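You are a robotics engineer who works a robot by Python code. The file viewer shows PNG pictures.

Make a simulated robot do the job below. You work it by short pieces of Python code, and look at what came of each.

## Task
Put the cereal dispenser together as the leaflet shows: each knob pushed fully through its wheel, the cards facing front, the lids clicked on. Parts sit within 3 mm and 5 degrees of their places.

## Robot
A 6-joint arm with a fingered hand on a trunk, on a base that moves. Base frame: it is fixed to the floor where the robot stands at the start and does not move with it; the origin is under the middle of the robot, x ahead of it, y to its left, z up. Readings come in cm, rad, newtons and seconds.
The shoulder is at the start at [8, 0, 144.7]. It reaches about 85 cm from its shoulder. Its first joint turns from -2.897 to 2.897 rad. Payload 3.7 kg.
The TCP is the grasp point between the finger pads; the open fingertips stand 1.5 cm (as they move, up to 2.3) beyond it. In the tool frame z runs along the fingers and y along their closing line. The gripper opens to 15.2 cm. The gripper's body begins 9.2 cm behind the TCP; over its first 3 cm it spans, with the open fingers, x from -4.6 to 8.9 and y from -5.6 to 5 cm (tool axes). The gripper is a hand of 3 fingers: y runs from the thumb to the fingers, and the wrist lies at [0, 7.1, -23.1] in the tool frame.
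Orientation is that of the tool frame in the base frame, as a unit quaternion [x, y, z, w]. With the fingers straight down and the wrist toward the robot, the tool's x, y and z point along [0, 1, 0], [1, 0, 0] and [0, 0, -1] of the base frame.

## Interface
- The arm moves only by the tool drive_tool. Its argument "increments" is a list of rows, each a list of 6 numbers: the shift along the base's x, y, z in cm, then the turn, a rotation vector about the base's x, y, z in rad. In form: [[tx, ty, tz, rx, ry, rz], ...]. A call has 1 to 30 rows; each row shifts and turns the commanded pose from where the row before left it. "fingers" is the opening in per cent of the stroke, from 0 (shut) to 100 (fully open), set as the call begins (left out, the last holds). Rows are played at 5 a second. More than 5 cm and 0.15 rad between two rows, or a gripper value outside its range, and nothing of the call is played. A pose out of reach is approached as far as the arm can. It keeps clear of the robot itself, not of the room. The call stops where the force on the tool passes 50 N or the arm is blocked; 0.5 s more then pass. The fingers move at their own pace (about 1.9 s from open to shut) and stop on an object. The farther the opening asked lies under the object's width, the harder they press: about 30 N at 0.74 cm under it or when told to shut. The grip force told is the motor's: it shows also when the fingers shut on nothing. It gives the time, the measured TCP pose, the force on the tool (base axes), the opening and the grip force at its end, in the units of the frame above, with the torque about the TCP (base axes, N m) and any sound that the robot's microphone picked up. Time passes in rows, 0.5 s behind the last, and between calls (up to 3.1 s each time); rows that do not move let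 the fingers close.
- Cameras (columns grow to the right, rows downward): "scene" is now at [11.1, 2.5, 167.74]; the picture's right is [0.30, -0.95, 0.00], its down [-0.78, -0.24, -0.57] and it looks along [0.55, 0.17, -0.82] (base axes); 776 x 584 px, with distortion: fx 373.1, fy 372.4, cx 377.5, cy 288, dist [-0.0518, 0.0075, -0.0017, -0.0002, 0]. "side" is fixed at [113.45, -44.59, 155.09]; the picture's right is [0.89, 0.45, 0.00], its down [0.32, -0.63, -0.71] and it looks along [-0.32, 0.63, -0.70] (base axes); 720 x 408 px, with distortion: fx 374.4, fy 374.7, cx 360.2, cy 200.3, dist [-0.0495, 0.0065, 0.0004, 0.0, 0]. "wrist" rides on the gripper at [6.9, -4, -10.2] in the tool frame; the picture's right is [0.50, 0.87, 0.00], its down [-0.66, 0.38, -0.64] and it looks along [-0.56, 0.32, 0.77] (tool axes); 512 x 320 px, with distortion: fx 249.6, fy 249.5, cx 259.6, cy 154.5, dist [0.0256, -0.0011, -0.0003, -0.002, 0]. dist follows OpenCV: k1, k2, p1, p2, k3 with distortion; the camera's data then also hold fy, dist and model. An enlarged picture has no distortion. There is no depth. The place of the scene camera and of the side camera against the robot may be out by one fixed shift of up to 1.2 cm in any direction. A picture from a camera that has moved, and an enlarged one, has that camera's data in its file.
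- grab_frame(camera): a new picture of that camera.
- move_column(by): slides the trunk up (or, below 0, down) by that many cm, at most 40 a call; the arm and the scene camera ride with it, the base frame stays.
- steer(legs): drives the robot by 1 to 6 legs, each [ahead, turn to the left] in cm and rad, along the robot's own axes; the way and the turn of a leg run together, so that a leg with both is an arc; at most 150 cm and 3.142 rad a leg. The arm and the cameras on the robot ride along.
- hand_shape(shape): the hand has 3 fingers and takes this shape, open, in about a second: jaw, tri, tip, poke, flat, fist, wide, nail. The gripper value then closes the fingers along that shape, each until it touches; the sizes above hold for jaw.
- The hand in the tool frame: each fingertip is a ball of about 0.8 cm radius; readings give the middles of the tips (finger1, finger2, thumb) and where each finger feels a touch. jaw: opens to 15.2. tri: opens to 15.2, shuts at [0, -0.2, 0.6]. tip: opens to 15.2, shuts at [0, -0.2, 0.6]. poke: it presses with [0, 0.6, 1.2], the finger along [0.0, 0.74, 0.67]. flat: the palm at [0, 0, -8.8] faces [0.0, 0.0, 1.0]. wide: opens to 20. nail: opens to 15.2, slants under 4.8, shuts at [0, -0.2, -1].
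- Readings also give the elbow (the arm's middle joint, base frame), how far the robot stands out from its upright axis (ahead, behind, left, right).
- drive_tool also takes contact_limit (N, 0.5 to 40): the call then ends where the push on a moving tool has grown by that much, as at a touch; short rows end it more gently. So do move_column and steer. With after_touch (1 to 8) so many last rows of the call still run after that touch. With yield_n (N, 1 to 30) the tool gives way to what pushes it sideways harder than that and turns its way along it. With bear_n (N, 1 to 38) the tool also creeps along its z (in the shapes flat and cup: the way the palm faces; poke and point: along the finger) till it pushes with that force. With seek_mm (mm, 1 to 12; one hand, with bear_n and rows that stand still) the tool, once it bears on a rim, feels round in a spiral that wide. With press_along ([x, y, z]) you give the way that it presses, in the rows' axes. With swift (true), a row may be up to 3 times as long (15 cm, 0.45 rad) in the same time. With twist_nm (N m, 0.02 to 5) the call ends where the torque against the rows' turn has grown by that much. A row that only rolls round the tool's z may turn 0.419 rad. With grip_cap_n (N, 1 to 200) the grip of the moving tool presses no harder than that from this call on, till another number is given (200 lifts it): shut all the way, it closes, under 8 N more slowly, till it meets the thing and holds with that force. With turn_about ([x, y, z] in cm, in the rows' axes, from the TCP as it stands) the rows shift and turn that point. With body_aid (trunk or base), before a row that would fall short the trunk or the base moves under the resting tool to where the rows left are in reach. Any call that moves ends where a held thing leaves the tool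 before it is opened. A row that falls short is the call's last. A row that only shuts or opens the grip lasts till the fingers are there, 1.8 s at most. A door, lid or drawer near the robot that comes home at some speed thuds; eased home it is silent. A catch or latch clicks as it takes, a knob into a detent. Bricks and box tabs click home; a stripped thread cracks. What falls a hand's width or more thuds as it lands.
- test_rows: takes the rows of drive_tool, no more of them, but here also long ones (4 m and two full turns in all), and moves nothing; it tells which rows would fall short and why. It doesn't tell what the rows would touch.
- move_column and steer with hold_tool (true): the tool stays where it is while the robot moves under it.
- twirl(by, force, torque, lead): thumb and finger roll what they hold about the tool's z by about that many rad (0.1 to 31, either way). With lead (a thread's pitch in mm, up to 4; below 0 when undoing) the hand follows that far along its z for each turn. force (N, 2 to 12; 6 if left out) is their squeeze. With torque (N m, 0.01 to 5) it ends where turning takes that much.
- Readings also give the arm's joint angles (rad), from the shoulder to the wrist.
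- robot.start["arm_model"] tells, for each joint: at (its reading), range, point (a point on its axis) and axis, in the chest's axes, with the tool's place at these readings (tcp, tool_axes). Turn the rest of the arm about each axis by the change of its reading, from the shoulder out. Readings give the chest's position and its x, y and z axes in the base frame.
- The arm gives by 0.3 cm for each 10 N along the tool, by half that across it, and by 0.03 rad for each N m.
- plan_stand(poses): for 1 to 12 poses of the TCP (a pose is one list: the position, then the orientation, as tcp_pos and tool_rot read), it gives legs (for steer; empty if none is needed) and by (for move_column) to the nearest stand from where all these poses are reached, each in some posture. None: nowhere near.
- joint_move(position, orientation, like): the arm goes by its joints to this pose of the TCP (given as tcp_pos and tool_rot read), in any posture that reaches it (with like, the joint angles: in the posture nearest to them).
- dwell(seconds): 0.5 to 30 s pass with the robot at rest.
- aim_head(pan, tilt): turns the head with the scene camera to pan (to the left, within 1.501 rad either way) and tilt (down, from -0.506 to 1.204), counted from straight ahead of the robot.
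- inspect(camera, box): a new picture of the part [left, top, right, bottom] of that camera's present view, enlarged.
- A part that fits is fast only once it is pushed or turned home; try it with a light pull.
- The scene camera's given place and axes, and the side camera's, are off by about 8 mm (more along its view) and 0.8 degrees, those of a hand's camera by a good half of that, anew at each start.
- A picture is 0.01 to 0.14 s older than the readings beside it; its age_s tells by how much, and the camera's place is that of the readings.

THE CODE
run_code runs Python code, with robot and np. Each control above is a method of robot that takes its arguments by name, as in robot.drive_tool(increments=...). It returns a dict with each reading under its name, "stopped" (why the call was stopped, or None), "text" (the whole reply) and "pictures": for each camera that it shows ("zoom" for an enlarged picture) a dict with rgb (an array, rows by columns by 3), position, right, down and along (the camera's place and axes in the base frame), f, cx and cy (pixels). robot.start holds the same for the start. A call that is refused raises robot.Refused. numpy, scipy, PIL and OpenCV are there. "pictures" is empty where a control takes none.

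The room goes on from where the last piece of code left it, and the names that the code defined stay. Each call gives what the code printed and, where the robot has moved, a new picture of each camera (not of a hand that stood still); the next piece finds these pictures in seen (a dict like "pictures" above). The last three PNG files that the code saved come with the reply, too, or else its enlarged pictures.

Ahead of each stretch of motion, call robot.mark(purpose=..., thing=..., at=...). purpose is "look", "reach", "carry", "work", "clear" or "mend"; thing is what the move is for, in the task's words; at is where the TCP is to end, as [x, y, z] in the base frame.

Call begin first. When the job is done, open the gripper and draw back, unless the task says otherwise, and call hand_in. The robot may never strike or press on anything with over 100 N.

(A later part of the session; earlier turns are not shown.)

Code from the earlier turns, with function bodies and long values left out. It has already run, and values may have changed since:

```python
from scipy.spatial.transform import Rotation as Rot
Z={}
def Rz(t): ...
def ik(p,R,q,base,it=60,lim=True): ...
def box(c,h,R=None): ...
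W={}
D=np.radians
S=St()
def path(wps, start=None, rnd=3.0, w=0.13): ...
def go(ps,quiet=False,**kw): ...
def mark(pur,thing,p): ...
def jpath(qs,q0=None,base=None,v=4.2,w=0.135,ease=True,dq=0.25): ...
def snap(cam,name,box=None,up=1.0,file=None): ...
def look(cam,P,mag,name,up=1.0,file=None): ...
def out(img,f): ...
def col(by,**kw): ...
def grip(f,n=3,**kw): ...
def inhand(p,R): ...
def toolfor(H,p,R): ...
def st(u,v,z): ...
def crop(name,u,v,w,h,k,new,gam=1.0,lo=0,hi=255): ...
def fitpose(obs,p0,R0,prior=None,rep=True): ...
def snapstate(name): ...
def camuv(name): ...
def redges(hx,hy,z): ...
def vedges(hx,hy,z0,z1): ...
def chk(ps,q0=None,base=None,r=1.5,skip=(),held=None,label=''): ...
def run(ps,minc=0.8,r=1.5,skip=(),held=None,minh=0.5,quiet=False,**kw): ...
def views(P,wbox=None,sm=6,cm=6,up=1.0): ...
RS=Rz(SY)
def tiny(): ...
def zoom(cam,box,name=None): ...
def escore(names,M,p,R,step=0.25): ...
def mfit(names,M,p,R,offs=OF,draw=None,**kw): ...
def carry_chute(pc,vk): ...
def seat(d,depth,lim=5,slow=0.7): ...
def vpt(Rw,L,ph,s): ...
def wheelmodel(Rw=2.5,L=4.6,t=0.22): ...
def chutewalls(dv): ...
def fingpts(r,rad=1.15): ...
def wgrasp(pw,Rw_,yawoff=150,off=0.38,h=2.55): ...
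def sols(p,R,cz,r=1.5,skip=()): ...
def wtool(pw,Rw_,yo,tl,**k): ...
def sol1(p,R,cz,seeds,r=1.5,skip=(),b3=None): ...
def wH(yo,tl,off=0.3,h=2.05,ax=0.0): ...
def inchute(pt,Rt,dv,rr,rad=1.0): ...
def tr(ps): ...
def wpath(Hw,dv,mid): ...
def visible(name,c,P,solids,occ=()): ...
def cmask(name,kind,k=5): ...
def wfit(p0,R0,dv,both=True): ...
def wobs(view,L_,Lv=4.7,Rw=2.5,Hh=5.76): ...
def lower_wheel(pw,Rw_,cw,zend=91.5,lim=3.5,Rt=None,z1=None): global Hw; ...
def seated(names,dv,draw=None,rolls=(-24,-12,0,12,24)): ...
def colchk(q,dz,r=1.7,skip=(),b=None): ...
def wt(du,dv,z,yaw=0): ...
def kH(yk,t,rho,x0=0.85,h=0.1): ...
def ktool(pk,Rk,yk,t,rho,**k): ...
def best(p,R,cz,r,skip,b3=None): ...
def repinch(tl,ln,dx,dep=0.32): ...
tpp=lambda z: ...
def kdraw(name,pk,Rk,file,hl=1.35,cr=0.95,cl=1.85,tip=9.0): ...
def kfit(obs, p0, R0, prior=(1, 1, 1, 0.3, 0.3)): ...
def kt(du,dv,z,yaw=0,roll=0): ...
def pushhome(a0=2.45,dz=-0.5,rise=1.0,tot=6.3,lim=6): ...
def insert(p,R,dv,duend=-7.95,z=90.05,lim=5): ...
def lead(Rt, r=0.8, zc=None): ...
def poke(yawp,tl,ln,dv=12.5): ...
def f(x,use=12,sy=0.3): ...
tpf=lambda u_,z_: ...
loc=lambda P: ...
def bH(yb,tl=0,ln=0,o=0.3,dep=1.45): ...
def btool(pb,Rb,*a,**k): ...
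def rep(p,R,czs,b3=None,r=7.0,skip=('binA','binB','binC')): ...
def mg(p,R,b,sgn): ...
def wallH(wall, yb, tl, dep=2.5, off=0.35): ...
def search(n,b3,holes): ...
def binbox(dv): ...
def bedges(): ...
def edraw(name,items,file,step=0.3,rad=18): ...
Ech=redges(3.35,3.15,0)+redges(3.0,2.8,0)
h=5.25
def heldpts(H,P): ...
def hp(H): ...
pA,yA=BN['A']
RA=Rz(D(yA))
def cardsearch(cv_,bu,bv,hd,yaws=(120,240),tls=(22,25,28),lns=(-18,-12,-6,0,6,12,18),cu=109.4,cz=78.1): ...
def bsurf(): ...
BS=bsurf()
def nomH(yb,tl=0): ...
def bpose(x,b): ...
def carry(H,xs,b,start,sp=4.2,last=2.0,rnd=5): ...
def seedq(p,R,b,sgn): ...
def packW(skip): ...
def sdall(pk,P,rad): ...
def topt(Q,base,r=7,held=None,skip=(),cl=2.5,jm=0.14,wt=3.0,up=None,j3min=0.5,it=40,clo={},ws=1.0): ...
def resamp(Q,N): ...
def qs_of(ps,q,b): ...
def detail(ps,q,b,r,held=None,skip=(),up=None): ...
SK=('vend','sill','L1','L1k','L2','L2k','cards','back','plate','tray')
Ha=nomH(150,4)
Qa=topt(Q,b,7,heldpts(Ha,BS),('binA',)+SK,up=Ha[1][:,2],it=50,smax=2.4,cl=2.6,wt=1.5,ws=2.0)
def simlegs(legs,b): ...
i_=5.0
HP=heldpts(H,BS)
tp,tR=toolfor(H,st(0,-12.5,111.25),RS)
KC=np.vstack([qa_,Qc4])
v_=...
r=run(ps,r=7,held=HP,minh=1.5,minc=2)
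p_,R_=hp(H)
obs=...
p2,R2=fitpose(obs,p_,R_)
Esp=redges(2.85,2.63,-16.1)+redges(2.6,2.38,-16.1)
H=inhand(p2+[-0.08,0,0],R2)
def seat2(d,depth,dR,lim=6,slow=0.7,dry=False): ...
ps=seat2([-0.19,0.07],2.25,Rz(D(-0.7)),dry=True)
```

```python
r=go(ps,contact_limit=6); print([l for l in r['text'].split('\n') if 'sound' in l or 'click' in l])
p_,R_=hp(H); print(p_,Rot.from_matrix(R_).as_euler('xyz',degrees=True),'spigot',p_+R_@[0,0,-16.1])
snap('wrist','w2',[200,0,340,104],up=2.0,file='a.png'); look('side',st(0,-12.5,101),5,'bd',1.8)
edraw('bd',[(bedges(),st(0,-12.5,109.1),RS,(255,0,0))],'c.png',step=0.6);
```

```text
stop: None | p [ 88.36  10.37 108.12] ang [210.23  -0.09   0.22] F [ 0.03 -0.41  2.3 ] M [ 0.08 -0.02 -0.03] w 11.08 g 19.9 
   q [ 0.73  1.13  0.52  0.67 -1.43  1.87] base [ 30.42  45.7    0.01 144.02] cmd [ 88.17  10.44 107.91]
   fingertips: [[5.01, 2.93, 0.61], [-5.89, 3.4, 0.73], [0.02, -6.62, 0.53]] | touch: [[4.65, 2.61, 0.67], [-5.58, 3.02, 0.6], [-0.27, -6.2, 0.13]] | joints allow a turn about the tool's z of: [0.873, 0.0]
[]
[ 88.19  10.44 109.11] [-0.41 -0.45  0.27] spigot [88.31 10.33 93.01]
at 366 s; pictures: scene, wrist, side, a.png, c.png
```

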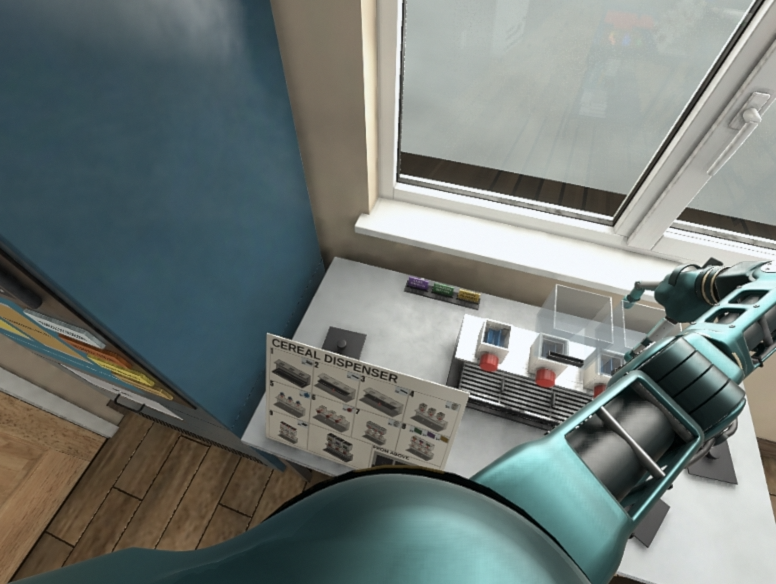

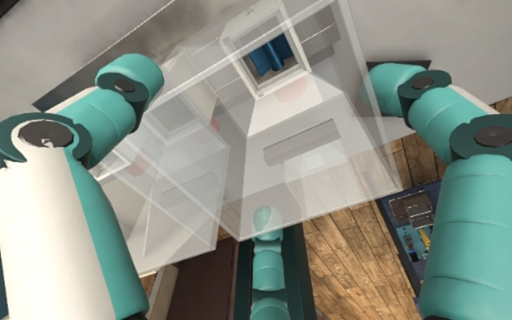

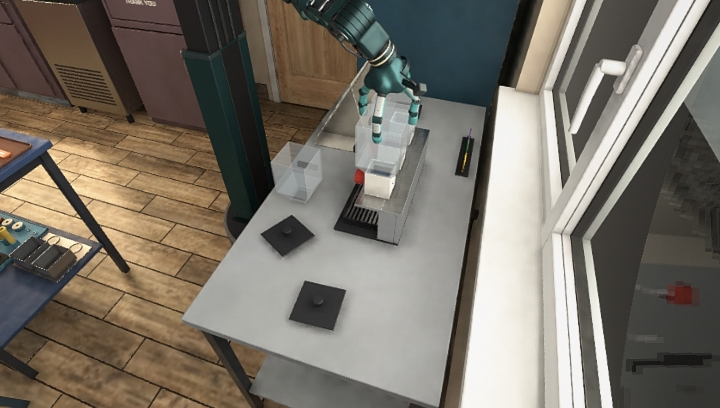

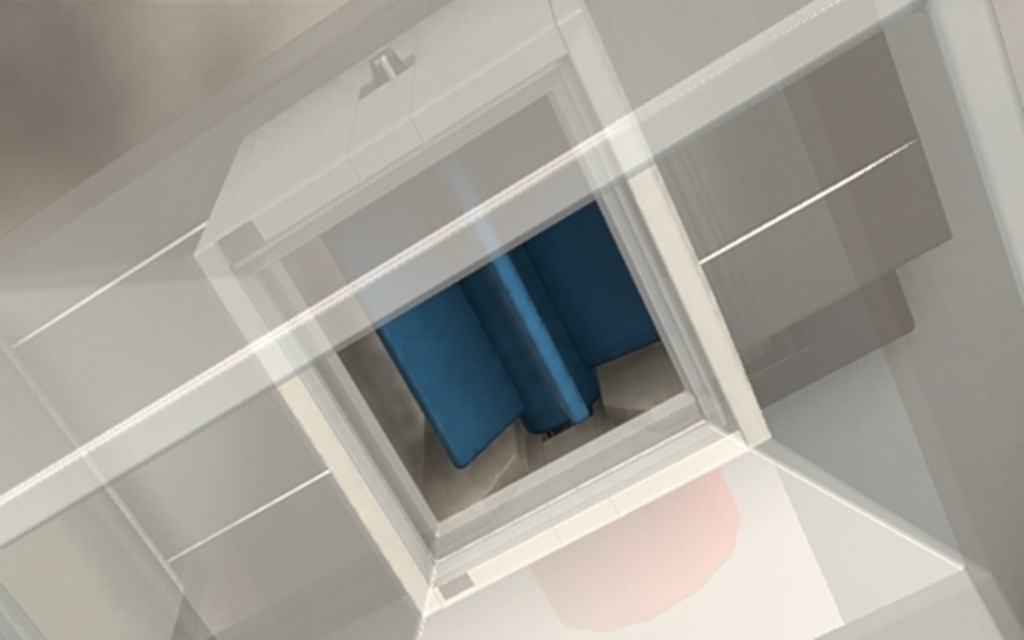

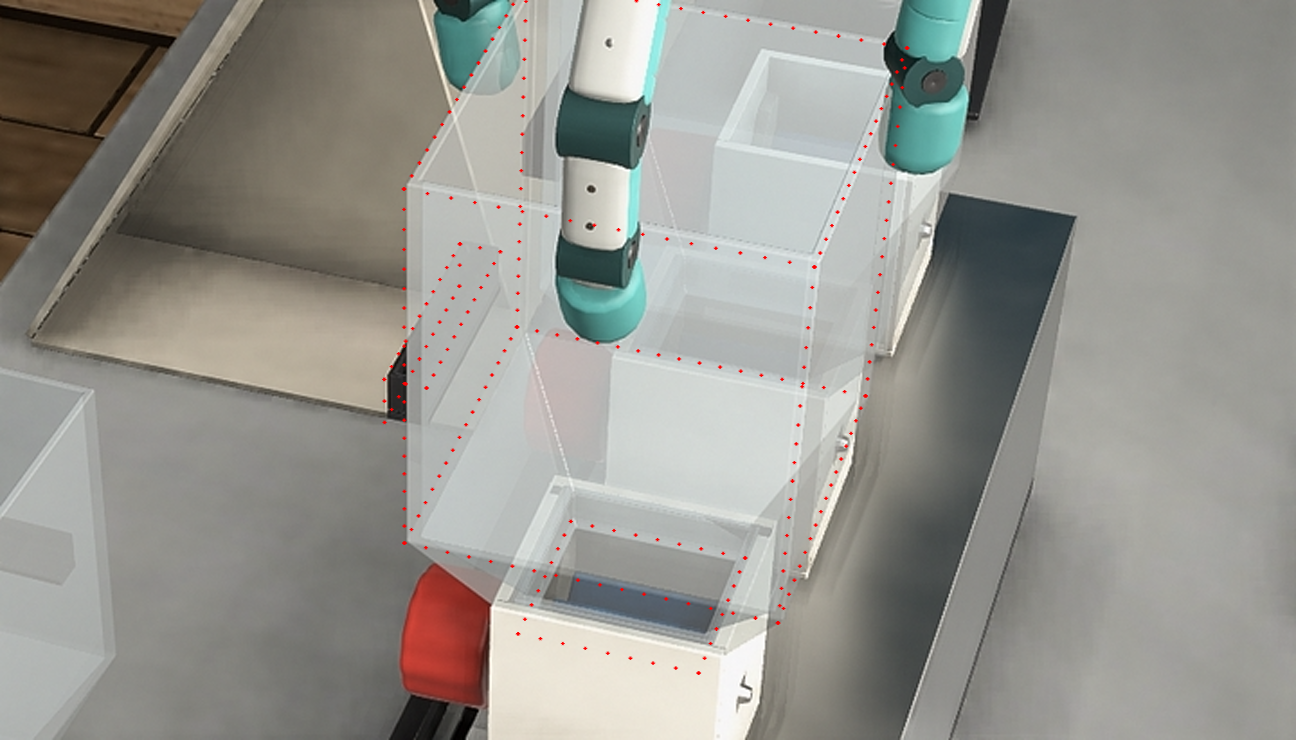

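```python
mark('clear','right bin',S.cp+[0,0,3.5])
grip(100,2); col(3.5)
W['BR']=binbox(-12.5); W['HR']=box(st(-5.85,-12.5,100.87),(0.6,3.35,0.73),RS)
b=S.base
gp,gR=btool(pA,RA,150,4,0); qg,ok=seedq(gp,gR,b,-1); print(qg,ok)
qp,ok=ik(gp+[0,0,4.7],gR,qg,b); print(qp,ok)
qu,ok=ik(S.cp+[0,0,2],S.cR,S.q,b)
Q=resamp([qu,(qu+qp)/2+[0,0.25,0.45,0,0.1,0],qp],24)
Qr=topt(Q,b,8.4,None,SK[2:],cl=3.5,smax=3.5,ws=1.5,it=40)
ps=jpath(Qr,w=0.14); detail(ps,S.q,b,8.4)
```

```text
stop: None | p [ 88.25  10.33 108.18] ang [210.19  -0.13   0.29] F [ 0.66  0.3  -0.1 ] M [0.01 0.01 0.  ] w 15.13 g 0.0 
   q [ 0.73  1.13  0.53  0.67 -1.44  1.87] base [ 30.42  45.69   0.01 144.06] cmd [ 88.17  10.44 107.91]
   mean force: [-0.15, -0.26, -0.44] | fingertips: [[7.34, 4.27, 0.57], [-7.24, 4.14, 0.57], [-0.08, -8.52, 0.62]] | joints allow a turn about the tool's z of: [0.873, 0.0]
stop: None | p [ 88.37  10.46 111.62] ang [210.24  -0.13   0.29] F [-0.24 -0.87  0.5 ] M [-0.   -0.01  0.  ] w 15.13 g 0.1 
   q [ 0.73  1.13  0.53  0.67 -1.44  1.87] base [ 30.43  45.69   0.01 147.45] cmd [ 88.17  10.44 111.41]
   fingertips: [[7.34, 4.27, 0.57], [-7.24, 4.14, 0.57], [-0.08, -8.52, 0.62]]
[ 0.74  0.23  1.35 -0.75 -1.43 -1.68] True
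[ 0.74  0.23  1.53 -0.74 -1.57 -1.8 ] True
[ 88.2  10.4 113.5] yaw 210 tilt 0 m 0.50 j3 0.63  (3.3, 'BR') 
[ 87.9   8.2 114.3] yaw 215 tilt 6 m 0.47 j3 0.70  (3.51, 'BR') 
[ 87.6   6.  115. ] yaw 219 tilt 12 m 0.44 j3 0.77  (3.62, 'BR') 
[ 87.1   4.  115.7] yaw 224 tilt 19 m 0.41 j3 0.84  (3.78, 'BR') 
[ 86.6   2.1 116.3] yaw 228 tilt 25 m 0.38 j3 0.91  (3.86, 'BR') 
[ 86.    0.3 117. ] yaw 231 tilt 31 m 0.36 j3 0.99  (3.81, 'BR') 
[ 85.2  -1.2 117.5] yaw 235 tilt 36 m 0.34 j3 1.06  (3.63, 'BR') 
[ 84.4  -2.5 117.8] yaw 239 tilt 42 m 0.32 j3 1.13  (3.5, 'BR') 
[ 83.4  -3.5 118. ] yaw 243 tilt 47 m 0.30 j3 1.20  (3.49, 'BR') 
[ 82.3  -4.2 117.9] yaw 249 tilt 51 m 0.28 j3 1.27  (3.49, 'BR') 
[ 81.2  -4.4 117.5] yaw 255 tilt 54 m 0.26 j3 1.34  (3.44, 'BR') 
[ 79.9  -4.4 116.8] yaw 263 tilt 56 m 0.24 j3 1.40  (3.84, 'BR') 
[ 78.6  -4.  116. ] yaw 274 tilt 58 m 0.22 j3 1.46  (5.1, 'BR') 
[ 77.3  -3.3 114.9] yaw 286 tilt 58 m 0.19 j3 1.52  (6.78, 'BR') 
[ 76.   -2.5 113.7] yaw 300 tilt 58 m 0.17 j3 1.56  (8.65, 'BR') 
[ 74.8  -1.5 112.4] yaw 314 tilt 56 m 0.16 j3 1.60  (6.32, 'BR') 
[ 73.5  -0.5 111. ] yaw 327 tilt 55 m 0.14 j3 1.64  (4.09, 'BR') 
[ 72.5   0.6 109.5] yaw 338 tilt 52 m 0.14 j3 1.66  (3.16, 'BR') 
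[ 71.4   1.8 108. ] yaw 347 tilt 49 m 0.14 j3 1.67  (4.02, 'BR') 
[ 70.5   2.9 106.5] yaw 355 tilt 46 m 0.15 j3 1.68  (5.52, 'BR') 
[ 69.6   4.  105. ] yaw 2 tilt 43 m 0.17 j3 1.68  (6.57, 'HR') 
[ 68.8   5.  103.6] yaw 8 tilt 39 m 0.18 j3 1.68  (7.57, 'HR') 
[ 68.    6.  102.2] yaw 14 tilt 35 m 0.21 j3 1.67  (7.66, 'binA') 
[ 67.2   7.  100.9] yaw 20 tilt 31 m 0.23 j3 1.66  (7.01, 'binA') 
[66.5  8.  99.7] yaw 25 tilt 26 m 0.26 j3 1.64  (6.42, 'binA') 
[65.7  8.9 98.5] yaw 31 tilt 22 m 0.29 j3 1.63  (5.5, 'binA') 
[65.   9.9 97.4] yaw 36 tilt 17 m 0.32 j3 1.61  (4.38, 'binA') 
[64.2 10.8 96.3] yaw 42 tilt 13 m 0.36 j3 1.59  (3.5, 'binA') 
[63.5 11.7 95.3] yaw 48 tilt 8 m 0.39 j3 1.57  (2.91, 'binA') 
[62.7 12.5 94.4] yaw 54 tilt 5 m 0.42 j3 1.55  (2.57, 'binA') 
[62.3 13.  94. ] yaw 58 tilt 4 m 0.44 j3 1.53  (2.48, 'binA')
at 370 s; pictures: scene, wrist, side
```

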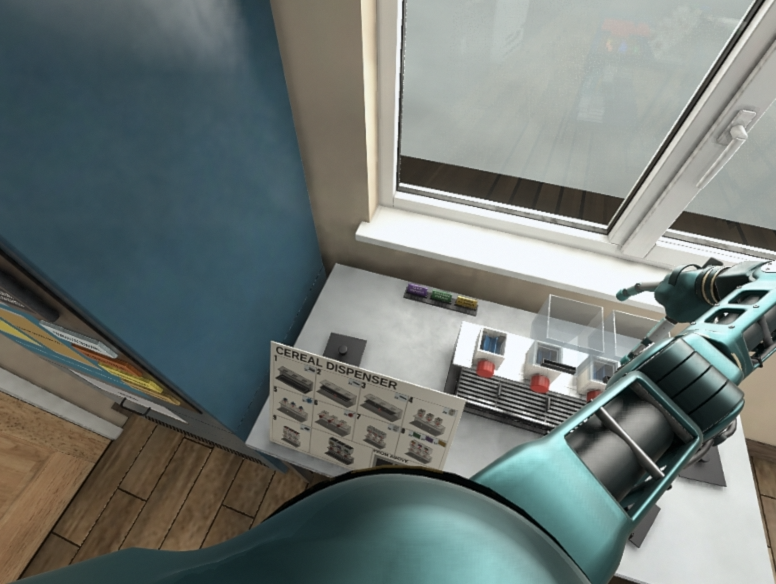

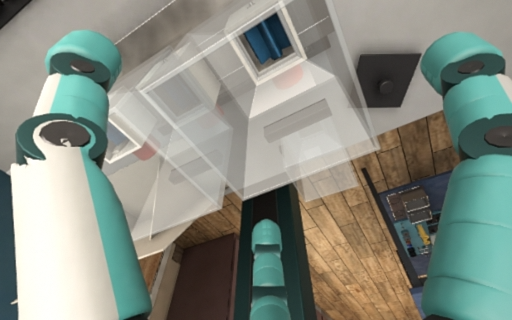

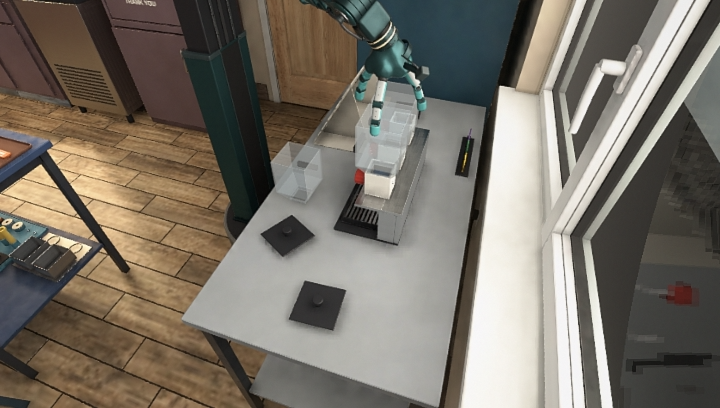

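```python
ps=jpath(Qr,w=0.146); print(len(ps))
mark('reach','bin for the left chute',gp)
run(ps,r=8.4,minc=2.0)
snap('wrist','w1',up=2.0); edraw('w1',[(bedges(),pA,RA,(255,0,0))],'a.png',step=0.6);
```

```text
30
 rows 30 bad [] margin 0.14 jump 0.16 clear (2.48, 'binA', 29)  q [ 0.74  0.23  1.53 -0.74 -1.57 -1.8 ]
stop: None | p [62.39 12.89 94.17] ang [57.59 -0.48 -4.2 ] F [-0.64  0.41  0.7 ] M [0.   0.02 0.01] w 15.13 g 0.0 
   q [ 0.74  0.23  1.53 -0.74 -1.57 -1.8 ] base [ 30.43  45.68   0.01 147.5 ] cmd [62.31 12.98 93.95]
   fingertips: [[7.34, 4.27, 0.57], [-7.24, 4.14, 0.57], [-0.08, -8.52, 0.62]] | joints allow a turn about the tool's z of: [0.698, -1.047]
at 376 s; pictures: scene, wrist, side, a.png
```

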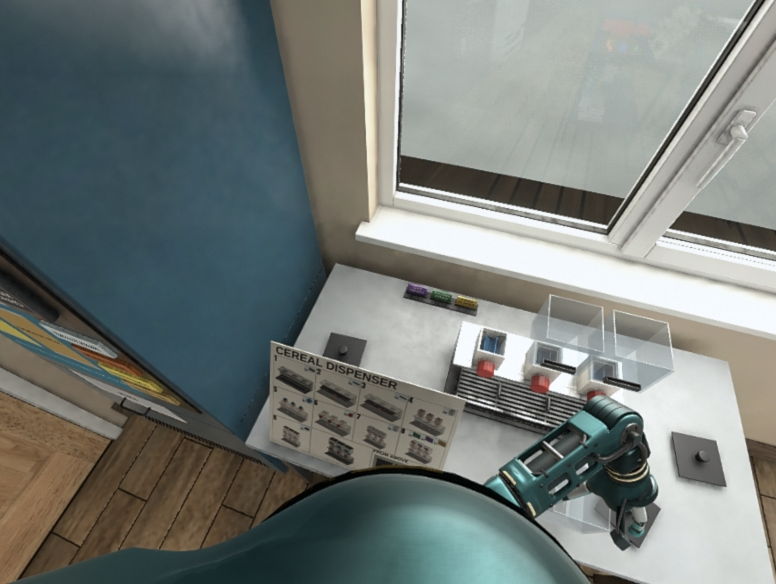

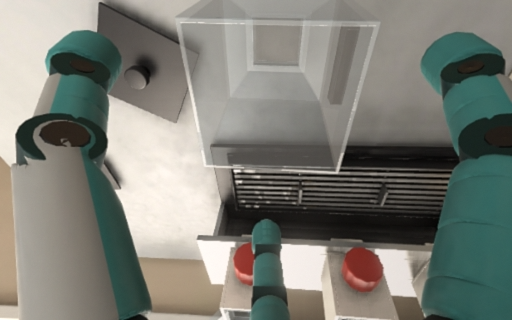

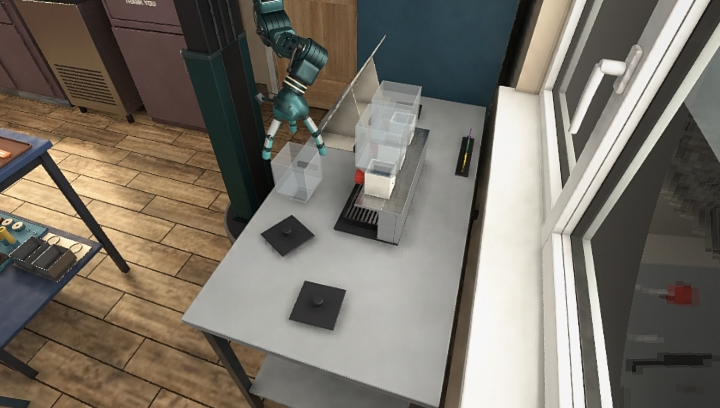

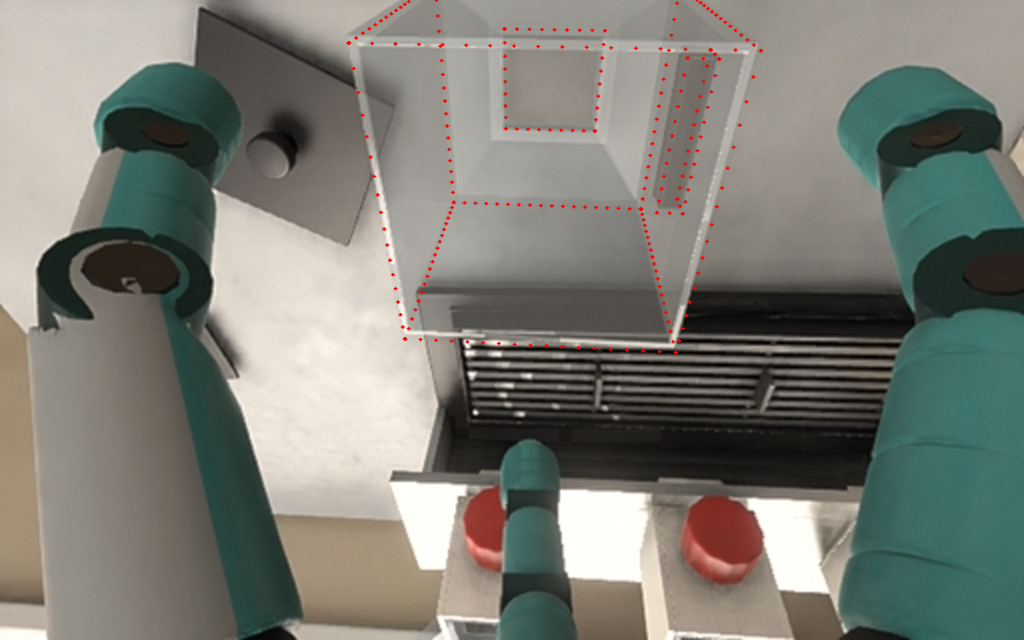

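```python
ps=path([(gp+[-0.17,0.05,-0.2],gR,1.5)]); run(ps,r=8.4,minc=0.0,quiet=True)
r=grip(0,4,grip_cap_n=20)
snap('wrist','w1',up=2.5); edraw('w1',[(bedges(),pA,RA,(255,0,0))],'a.png',step=0.6); out(Z['w1']['rgb'],'b.png')
look('side',pA-[0,0,6],6,'bd',1.6,'c.png');
```

```text
rows 5 bad [] margin 0.46 jump 0.05 clear (0.31, 'binA', 4)  q [ 0.75  0.23  1.34 -0.75 -1.43 -1.68]
stop: None | p [62.2  12.89 89.36] ang [57.61 -0.39 -4.21] F [ 0.38 -0.77  0.3 ] M [ 0.05 -0.01 -0.04] w 11.17 g 20.1 
   q [ 0.74  0.23  1.34 -0.75 -1.43 -1.68] base [ 30.42  45.68   0.01 147.56] cmd [62.14 13.02 89.05]
   mean force: [-0.02, 0.13, 0.25] | fingertips: [[5.83, 3.35, 0.6], [-5.07, 2.92, 0.59], [-0.01, -6.79, 0.58]] | touch: [[5.54, 2.87, 0.59], [-4.59, 2.62, 0.59], [0.28, -6.39, -0.1]] | joints allow a turn about the tool's z of: [1.396, -1.047]
at 380 s; pictures: scene, wrist, side, a.png, b.png, c.png
```

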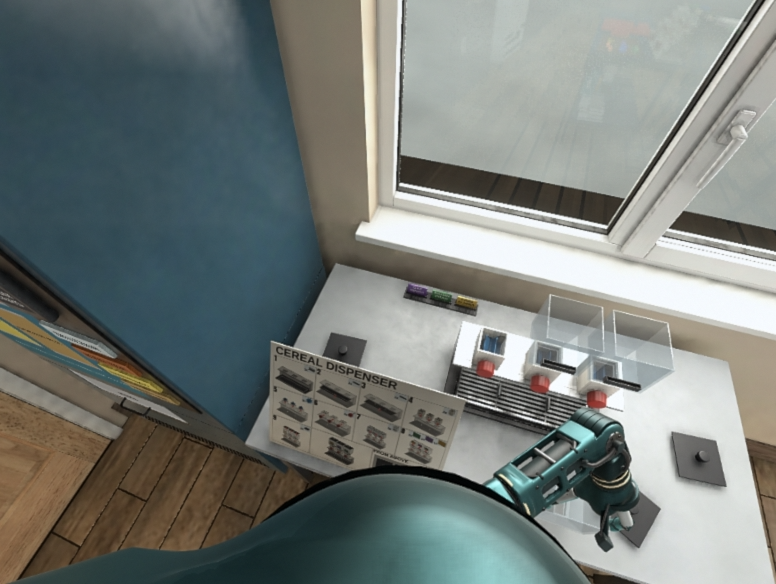

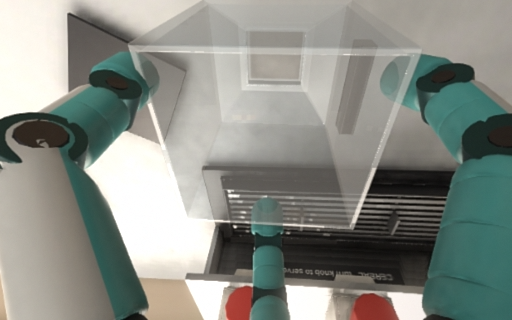

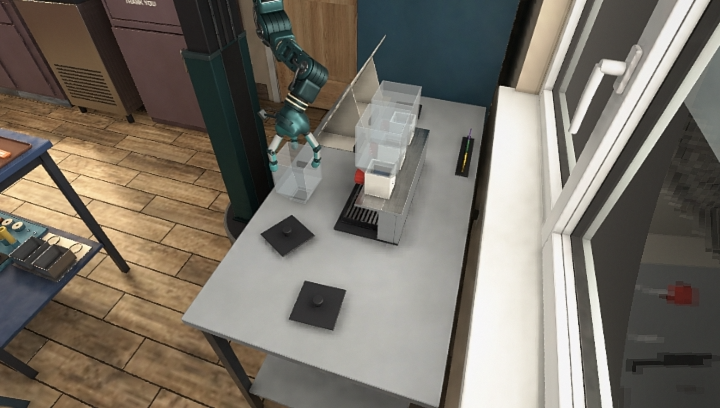

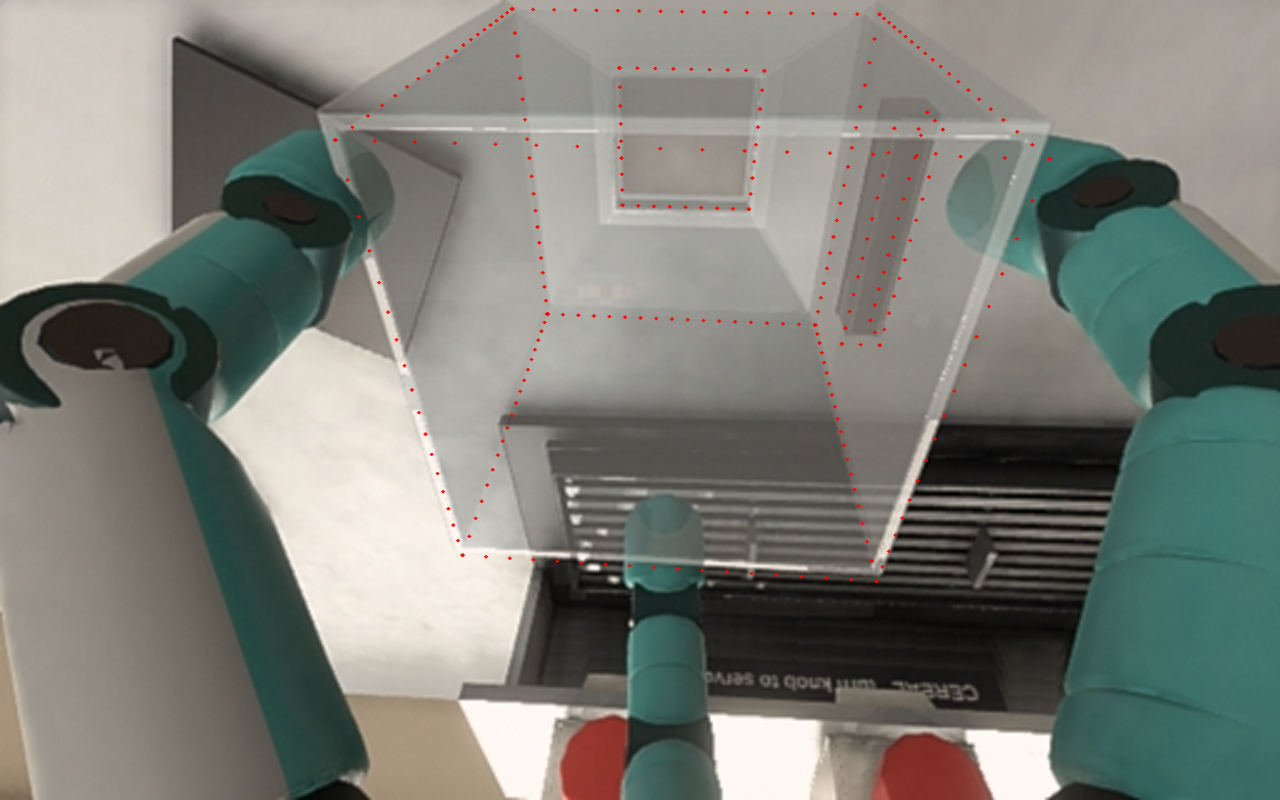

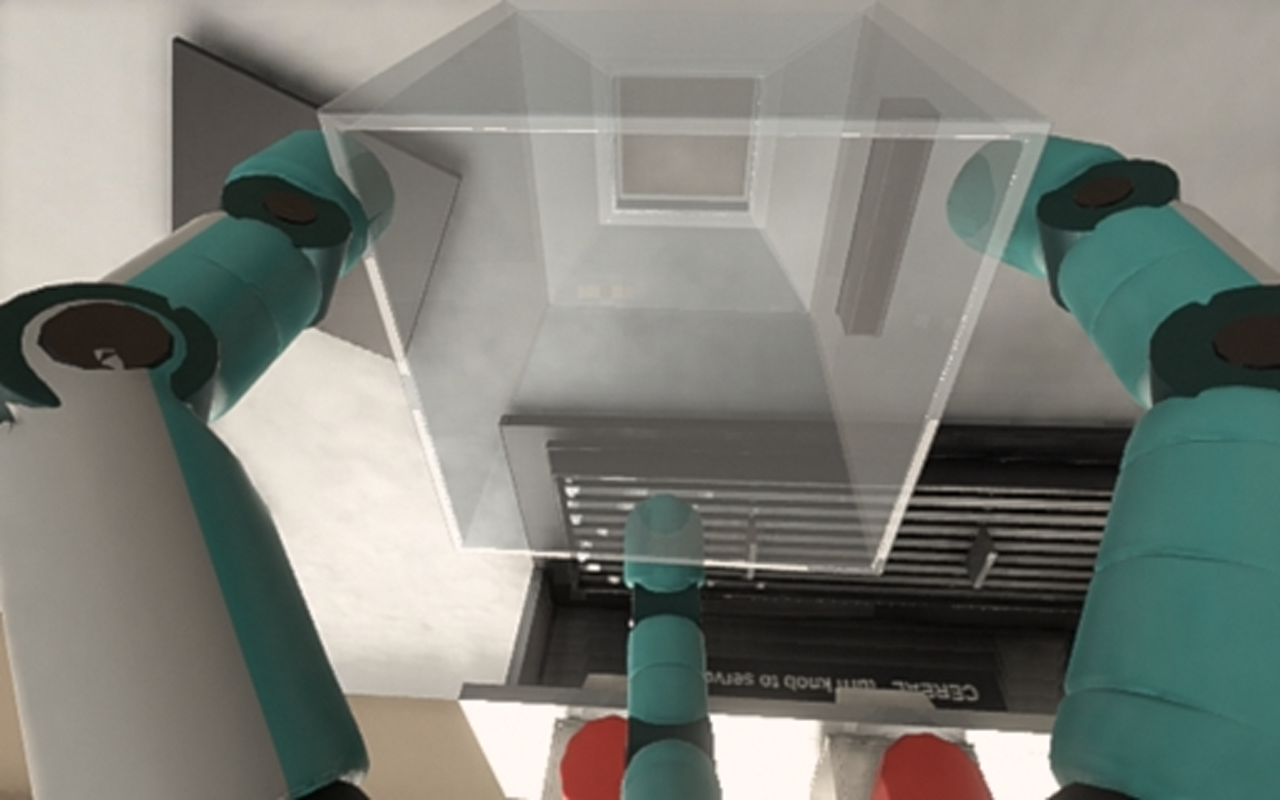

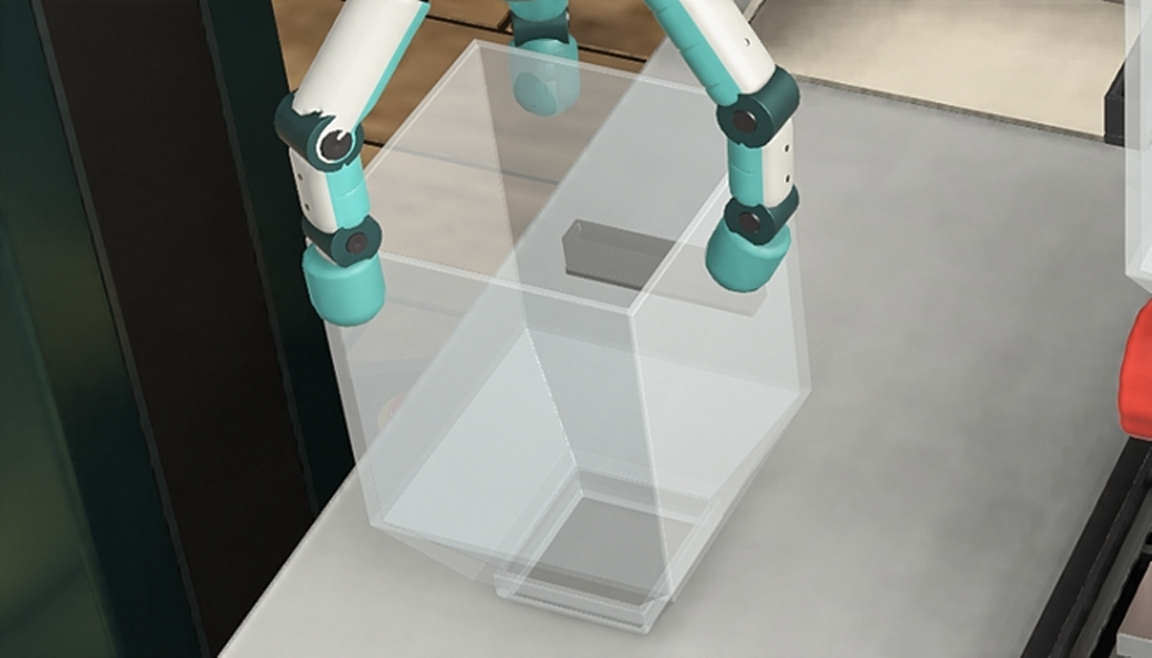

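```python
obs=[('w1',317,113,(h,-h,0)),('w1',1051,122,(-h,-h,0)),('w1',881,574,(-h,h,0)),('w1',457,547,(h,h,0)),('w1',809,313,(-i_,i_,-11.4)),('w1',552,304,(i_,i_,-11.4)),
('bd',632,316,(h,h,0)),('bd',476,40,(-h,-h,0)),('bd',371,523,(h,-h,-11.4)),('bd',812,391,(-h,h,-11.4))]
p_,R_=fitpose(obs,pA,RA); H=inhand(p_,R_); print(H[0],Ha[0]); W.pop('binA',None); b=S.base
HP=heldpts(H,BS)
q1,ok=ik(S.cp+[0,0,2],S.cR,S.q,b); tp,tR=toolfor(H,st(0.02,12.5,111.25),RS); qe,ok2=ik(tp,tR,Qa[-1],b); print(ok,ok2,qe)
Q=np.array(Qa)+np.linspace(q1-Qa[0],qe-Qa[-1],len(Qa))
Qa2=topt(Q,b,7,HP,SK+('table',),up=H[1][:,2],it=40,smax=2.4,cl=2.7,wt=1.5,ws=2.0,jm=0.13)
qa_,_=ik(S.cp+[0,0,1],S.cR,S.q,b); KA=np.vstack([qa_,Qa2])
detail(jpath(KA,v=1.6,w=0.06),S.q,b,7,HP,(),H[1][:,2])
```

```text
fit [62.2  12.86 90.1 ] rpy [  0.88   0.04 -91.86] res [5.2 1.5 1.3 1.9 1.6 1.5 3.2 5.  3.5 4.7]
[-0.04 -0.06 -0.74] [-0.31  0.06 -0.85]
True True [ 0.16  0.51  1.72 -0.25 -1.5  -2.83]
[62.1 13.  89.8] yaw 58 tilt 1 m 0.56 j3 1.38 held 0.4 table (11.49, 'Kr') 
[62.2 13.1 91.4] yaw 58 tilt 1 m 0.52 j3 1.44 held 1.9 table (11.44, 'Kr') 
[63.  14.  92.3] yaw 61 tilt 1 m 0.49 j3 1.49 held 2.9 table (10.84, 'Kr') 
[63.7 15.  93.3] yaw 64 tilt 1 m 0.47 j3 1.54 held 3.9 table (10.46, 'Kr') 
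[64.3 15.9 94.4] yaw 66 tilt 1 m 0.45 j3 1.59 held 5.0 table (10.25, 'HM') 
[65.  16.8 95.5] yaw 69 tilt 1 m 0.43 j3 1.64 held 6.1 table (9.31, 'HM') 
[65.6 17.7 96.5] yaw 72 tilt 1 m 0.41 j3 1.69 held 7.1 table (8.46, 'HM') 
[66.3 18.6 97.6] yaw 75 tilt 1 m 0.39 j3 1.74 held 8.2 table (7.68, 'HM') 
[66.9 19.6 98.7] yaw 78 tilt 1 m 0.37 j3 1.78 held 8.6 HR (7.04, 'HM') 
[67.5 20.5 99.8] yaw 81 tilt 1 m 0.35 j3 1.83 held 7.7 HM (6.53, 'HM') 
[ 68.1  21.5 100.8] yaw 84 tilt 1 m 0.33 j3 1.87 held 6.7 HM (6.06, 'HM') 
[ 68.8  22.4 101.9] yaw 87 tilt 1 m 0.31 j3 1.91 held 6.0 HM (5.64, 'HM') 
[ 69.4  23.4 102.9] yaw 90 tilt 1 m 0.30 j3 1.95 held 5.2 HM (5.29, 'HM') 
[ 70.   24.4 104. ] yaw 93 tilt 1 m 0.28 j3 1.99 held 4.5 HM (5.39, 'HM') 
[ 70.6  25.3 105. ] yaw 96 tilt 1 m 0.26 j3 2.02 held 3.8 HM (5.7, 'BM') 
[ 71.2  26.3 106. ] yaw 99 tilt 2 m 0.25 j3 2.05 held 3.0 HM (5.71, 'BM') 
[ 71.9  27.3 107. ] yaw 102 tilt 2 m 0.23 j3 2.08 held 2.6 HM (5.98, 'BM') 
[ 72.6  28.3 108. ] yaw 105 tilt 2 m 0.22 j3 2.11 held 2.7 BM (6.47, 'BM') 
[ 73.3  29.4 108.9] yaw 108 tilt 3 m 0.21 j3 2.13 held 2.8 BM (6.46, 'BM') 
[ 74.   30.4 109.8] yaw 111 tilt 3 m 0.20 j3 2.15 held 2.7 leaf (5.4, 'BM') 
[ 74.7  31.6 110.5] yaw 114 tilt 3 m 0.19 j3 2.17 held 2.7 leaf (4.46, 'BM') 
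[ 75.4  32.7 111.2] yaw 117 tilt 4 m 0.18 j3 2.18 held 2.7 leaf (3.69, 'BM') 
[ 76.   33.8 111.7] yaw 121 tilt 4 m 0.17 j3 2.18 held 2.6 leaf (3.07, 'BM') 
[ 76.6  34.8 112. ] yaw 124 tilt 4 m 0.17 j3 2.17 held 2.7 leaf (2.71, 'BM') 
[ 77.3  35.7 112.3] yaw 127 tilt 4 m 0.17 j3 2.16 held 2.8 BM (2.87, 'BM') 
[ 78.1  36.5 112.5] yaw 131 tilt 3 m 0.18 j3 2.14 held 2.6 BM (3.43, 'BM') 
[ 79.1  37.  112.6] yaw 134 tilt 3 m 0.20 j3 2.11 held 2.9 BM (4.1, 'BM') 
[ 80.4  37.3 112.6] yaw 137 tilt 2 m 0.23 j3 2.07 held 3.3 BM (4.56, 'BM') 
[ 81.9  37.3 112.4] yaw 141 tilt 2 m 0.27 j3 2.01 held 2.9 P1 (4.71, 'BM') 
[ 83.4  37.  112.2] yaw 143 tilt 1 m 0.24 j3 1.95 held 2.6 P1 (4.55, 'BM') 
[ 84.9  36.6 111.8] yaw 145 tilt 1 m 0.22 j3 1.89 held 2.3 P1 (4.2, 'BM') 
[ 86.2  36.1 111.3] yaw 147 tilt 0 m 0.20 j3 1.82 held 1.8 P1 (3.71, 'BM') 
[ 87.6  35.5 110.8] yaw 149 tilt 0 m 0.18 j3 1.76 held 1.3 P1 (3.15, 'BM') 
[ 88.3  35.2 110.5] yaw 149 tilt 0 m 0.17 j3 1.72 held 1.1 P1 (2.81, 'BM')
at 380 s; pictures: none, as the robot has not moved
```

```python
ps=jpath(KA,v=2.8,w=0.12)
mark('carry','bin for the left chute',tp-[0,0,2.1])
r=run(ps,r=7,held=HP,minh=0.9,minc=2)
p_,R_=hp(H); print(p_,Rot.from_matrix(R_).as_euler('xyz',degrees=True),'spigot',p_+R_@[0,0,-16.1])
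snap('wrist','w1',up=2.5,file='a.png'); look('side',st(0,12.5,101),6,'bd',1.8,'b.png')
snap('wrist','w2',[210,0,338,96],up=2.2)
edraw('w2',[(Esp,p_,R_,(255,0,0)),(Ech,st(0,12.5,94.13),RS,(0,160,0))],'c.png',step=0.4);
```

```text
rows 19 bad [] margin 0.17 jump 0.12 clear (2.81, 'BM', 18) ('held', (1.05, 'P1', 18)) q [ 0.16  0.51  1.72 -0.25 -1.5  -2.83]
stop: None | p [ 88.41  35.01 110.72] ang [149.33   4.64  -1.31] F [-0.12  0.53 -2.2 ] M [-0.   -0.01 -0.01] w 10.82 g 19.8 
   q [ 0.16  0.52  1.73 -0.25 -1.5  -2.83] base [ 30.42  45.68   0.01 147.54] cmd [ 88.27  35.2  110.51]
   fingertips: [[5.83, 3.29, 0.63], [-4.88, 2.77, 0.61], [-0.01, -6.79, 0.58]] | touch: [[5.47, 2.92, 0.67], [-4.33, 2.48, 0.73], [0.29, -6.33, -0.17]] | joints allow a turn about the tool's z of: [1.222, -0.175]
[ 88.42  35.03 111.46] [-0.17 -0.38 -0.1 ] spigot [88.53 34.98 95.36]
at 385 s; pictures: scene, wrist, side, a.png, b.png, c.png
```

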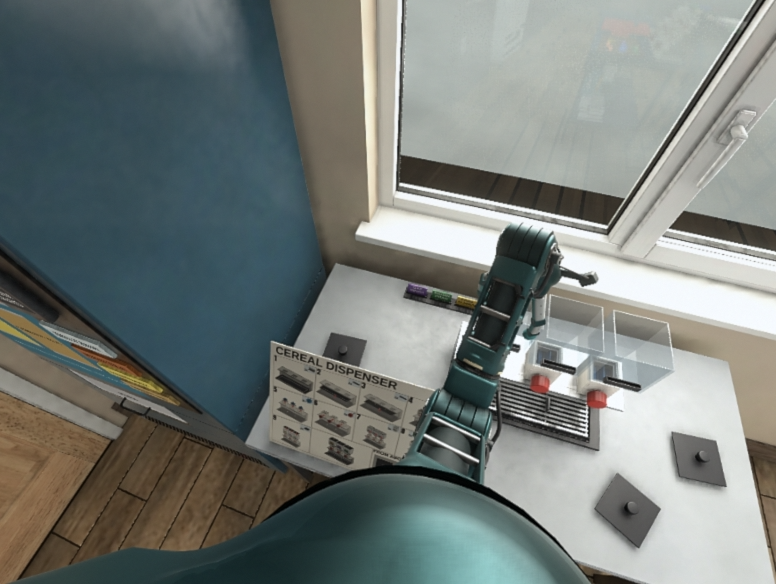

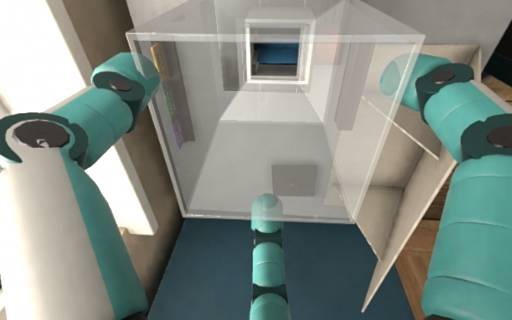

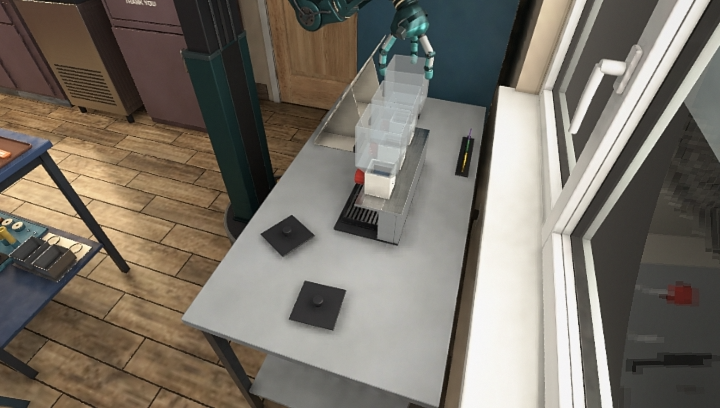

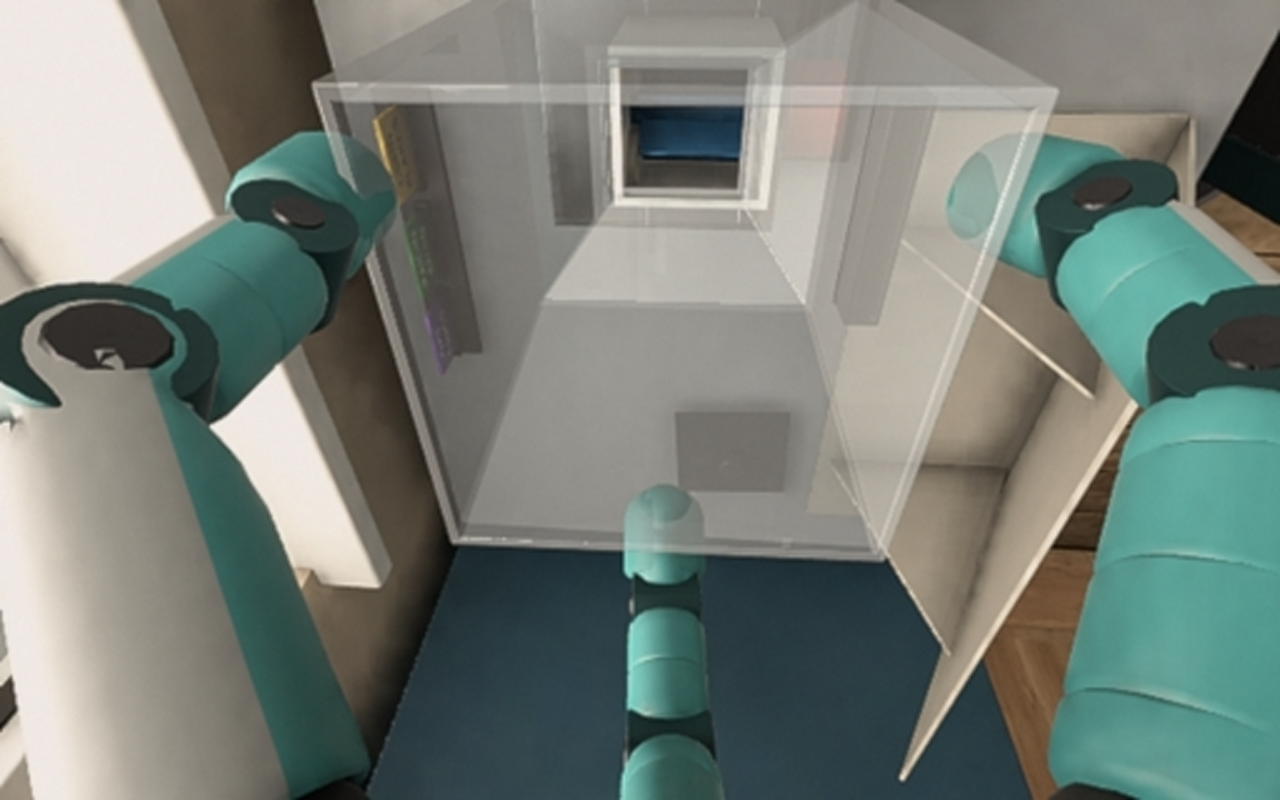

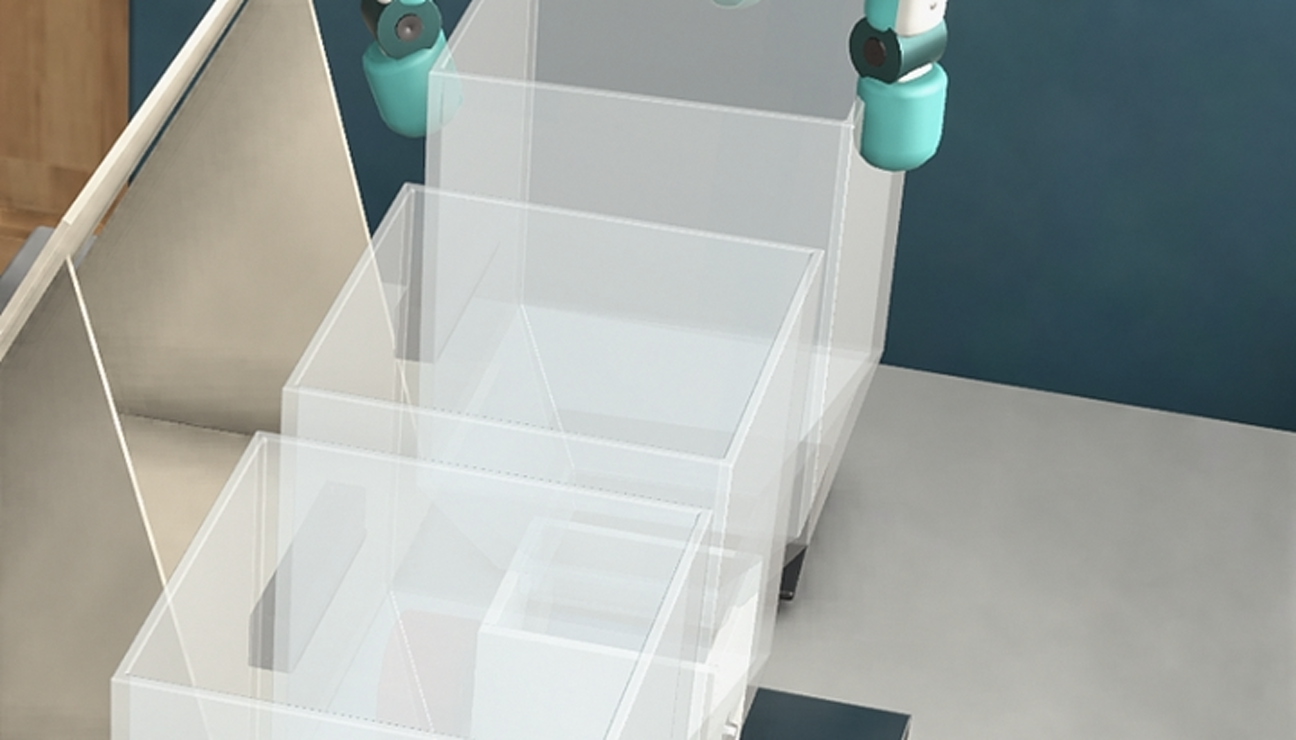

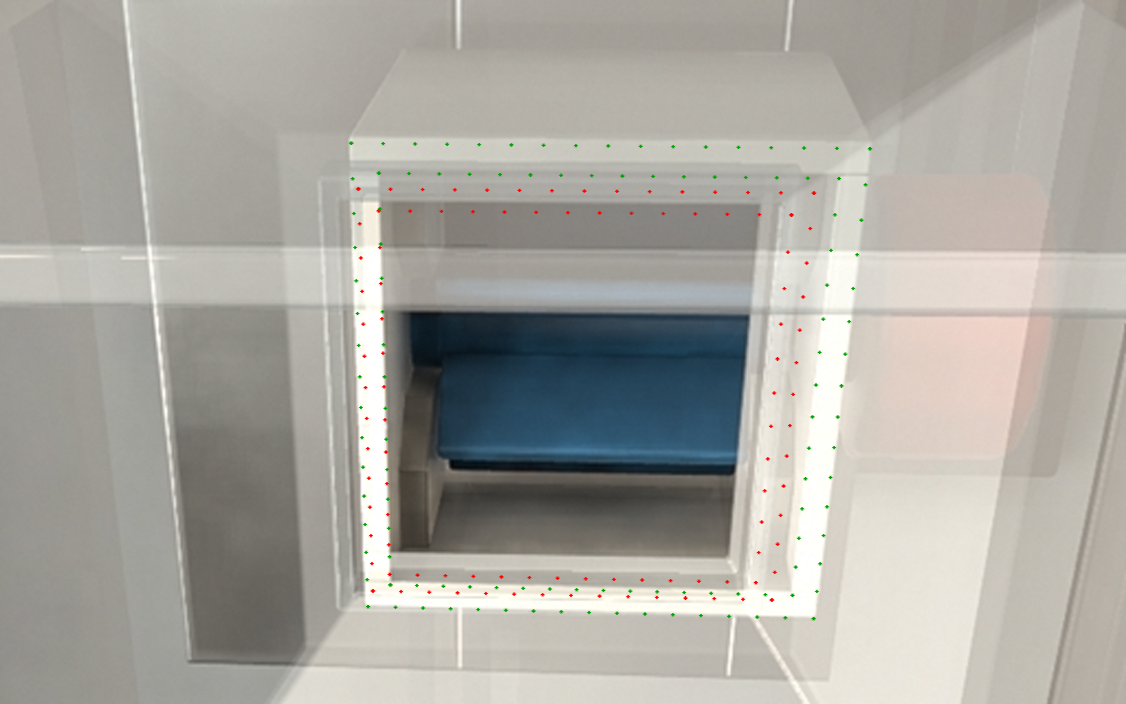

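```python
obs=[('w1',313,82,(h,-h,0)),('w1',1059,88,(-h,-h,0)),('w1',883,561,(-h,h,0)),('w1',452,545,(h,h,0)),('w1',805,303,(-i_,i_,-11.4)),('w1',545,299,(i_,i_,-11.4)),
('bd',429,71,(-h,-h,0)),('bd',854,124,(h,-h,0)),('bd',884,352,(h,h,-11.4))]
p2,R2=fitpose(obs,p_,R_); print('spigot',p2+R2@[0,0,-16.1])
edraw('w2',[(Esp,p2,R2,(255,0,0)),(Ech,st(0,12.5,94.13),RS,(0,160,0))],'a.png',step=0.4)
out(Z['w2']['rgb'],'b.png')
edraw('bd',[(bedges(),p2,R2,(255,0,0)),(Ech,st(0,12.5,94.13),RS,(0,160,0))],'c.png',step=0.6); print(st(0,12.5,94.13))
```

```text
fit [ 88.46  34.59 111.55] rpy [-0.17 -1.6   0.01] res [11.   0.8  0.2  1.1  0.5  2.5  3.7  4.3  5.2]
spigot [88.91 34.54 95.46]
[88.27 35.22 94.13]
at 385 s; pictures: a.png, b.png, c.png
```

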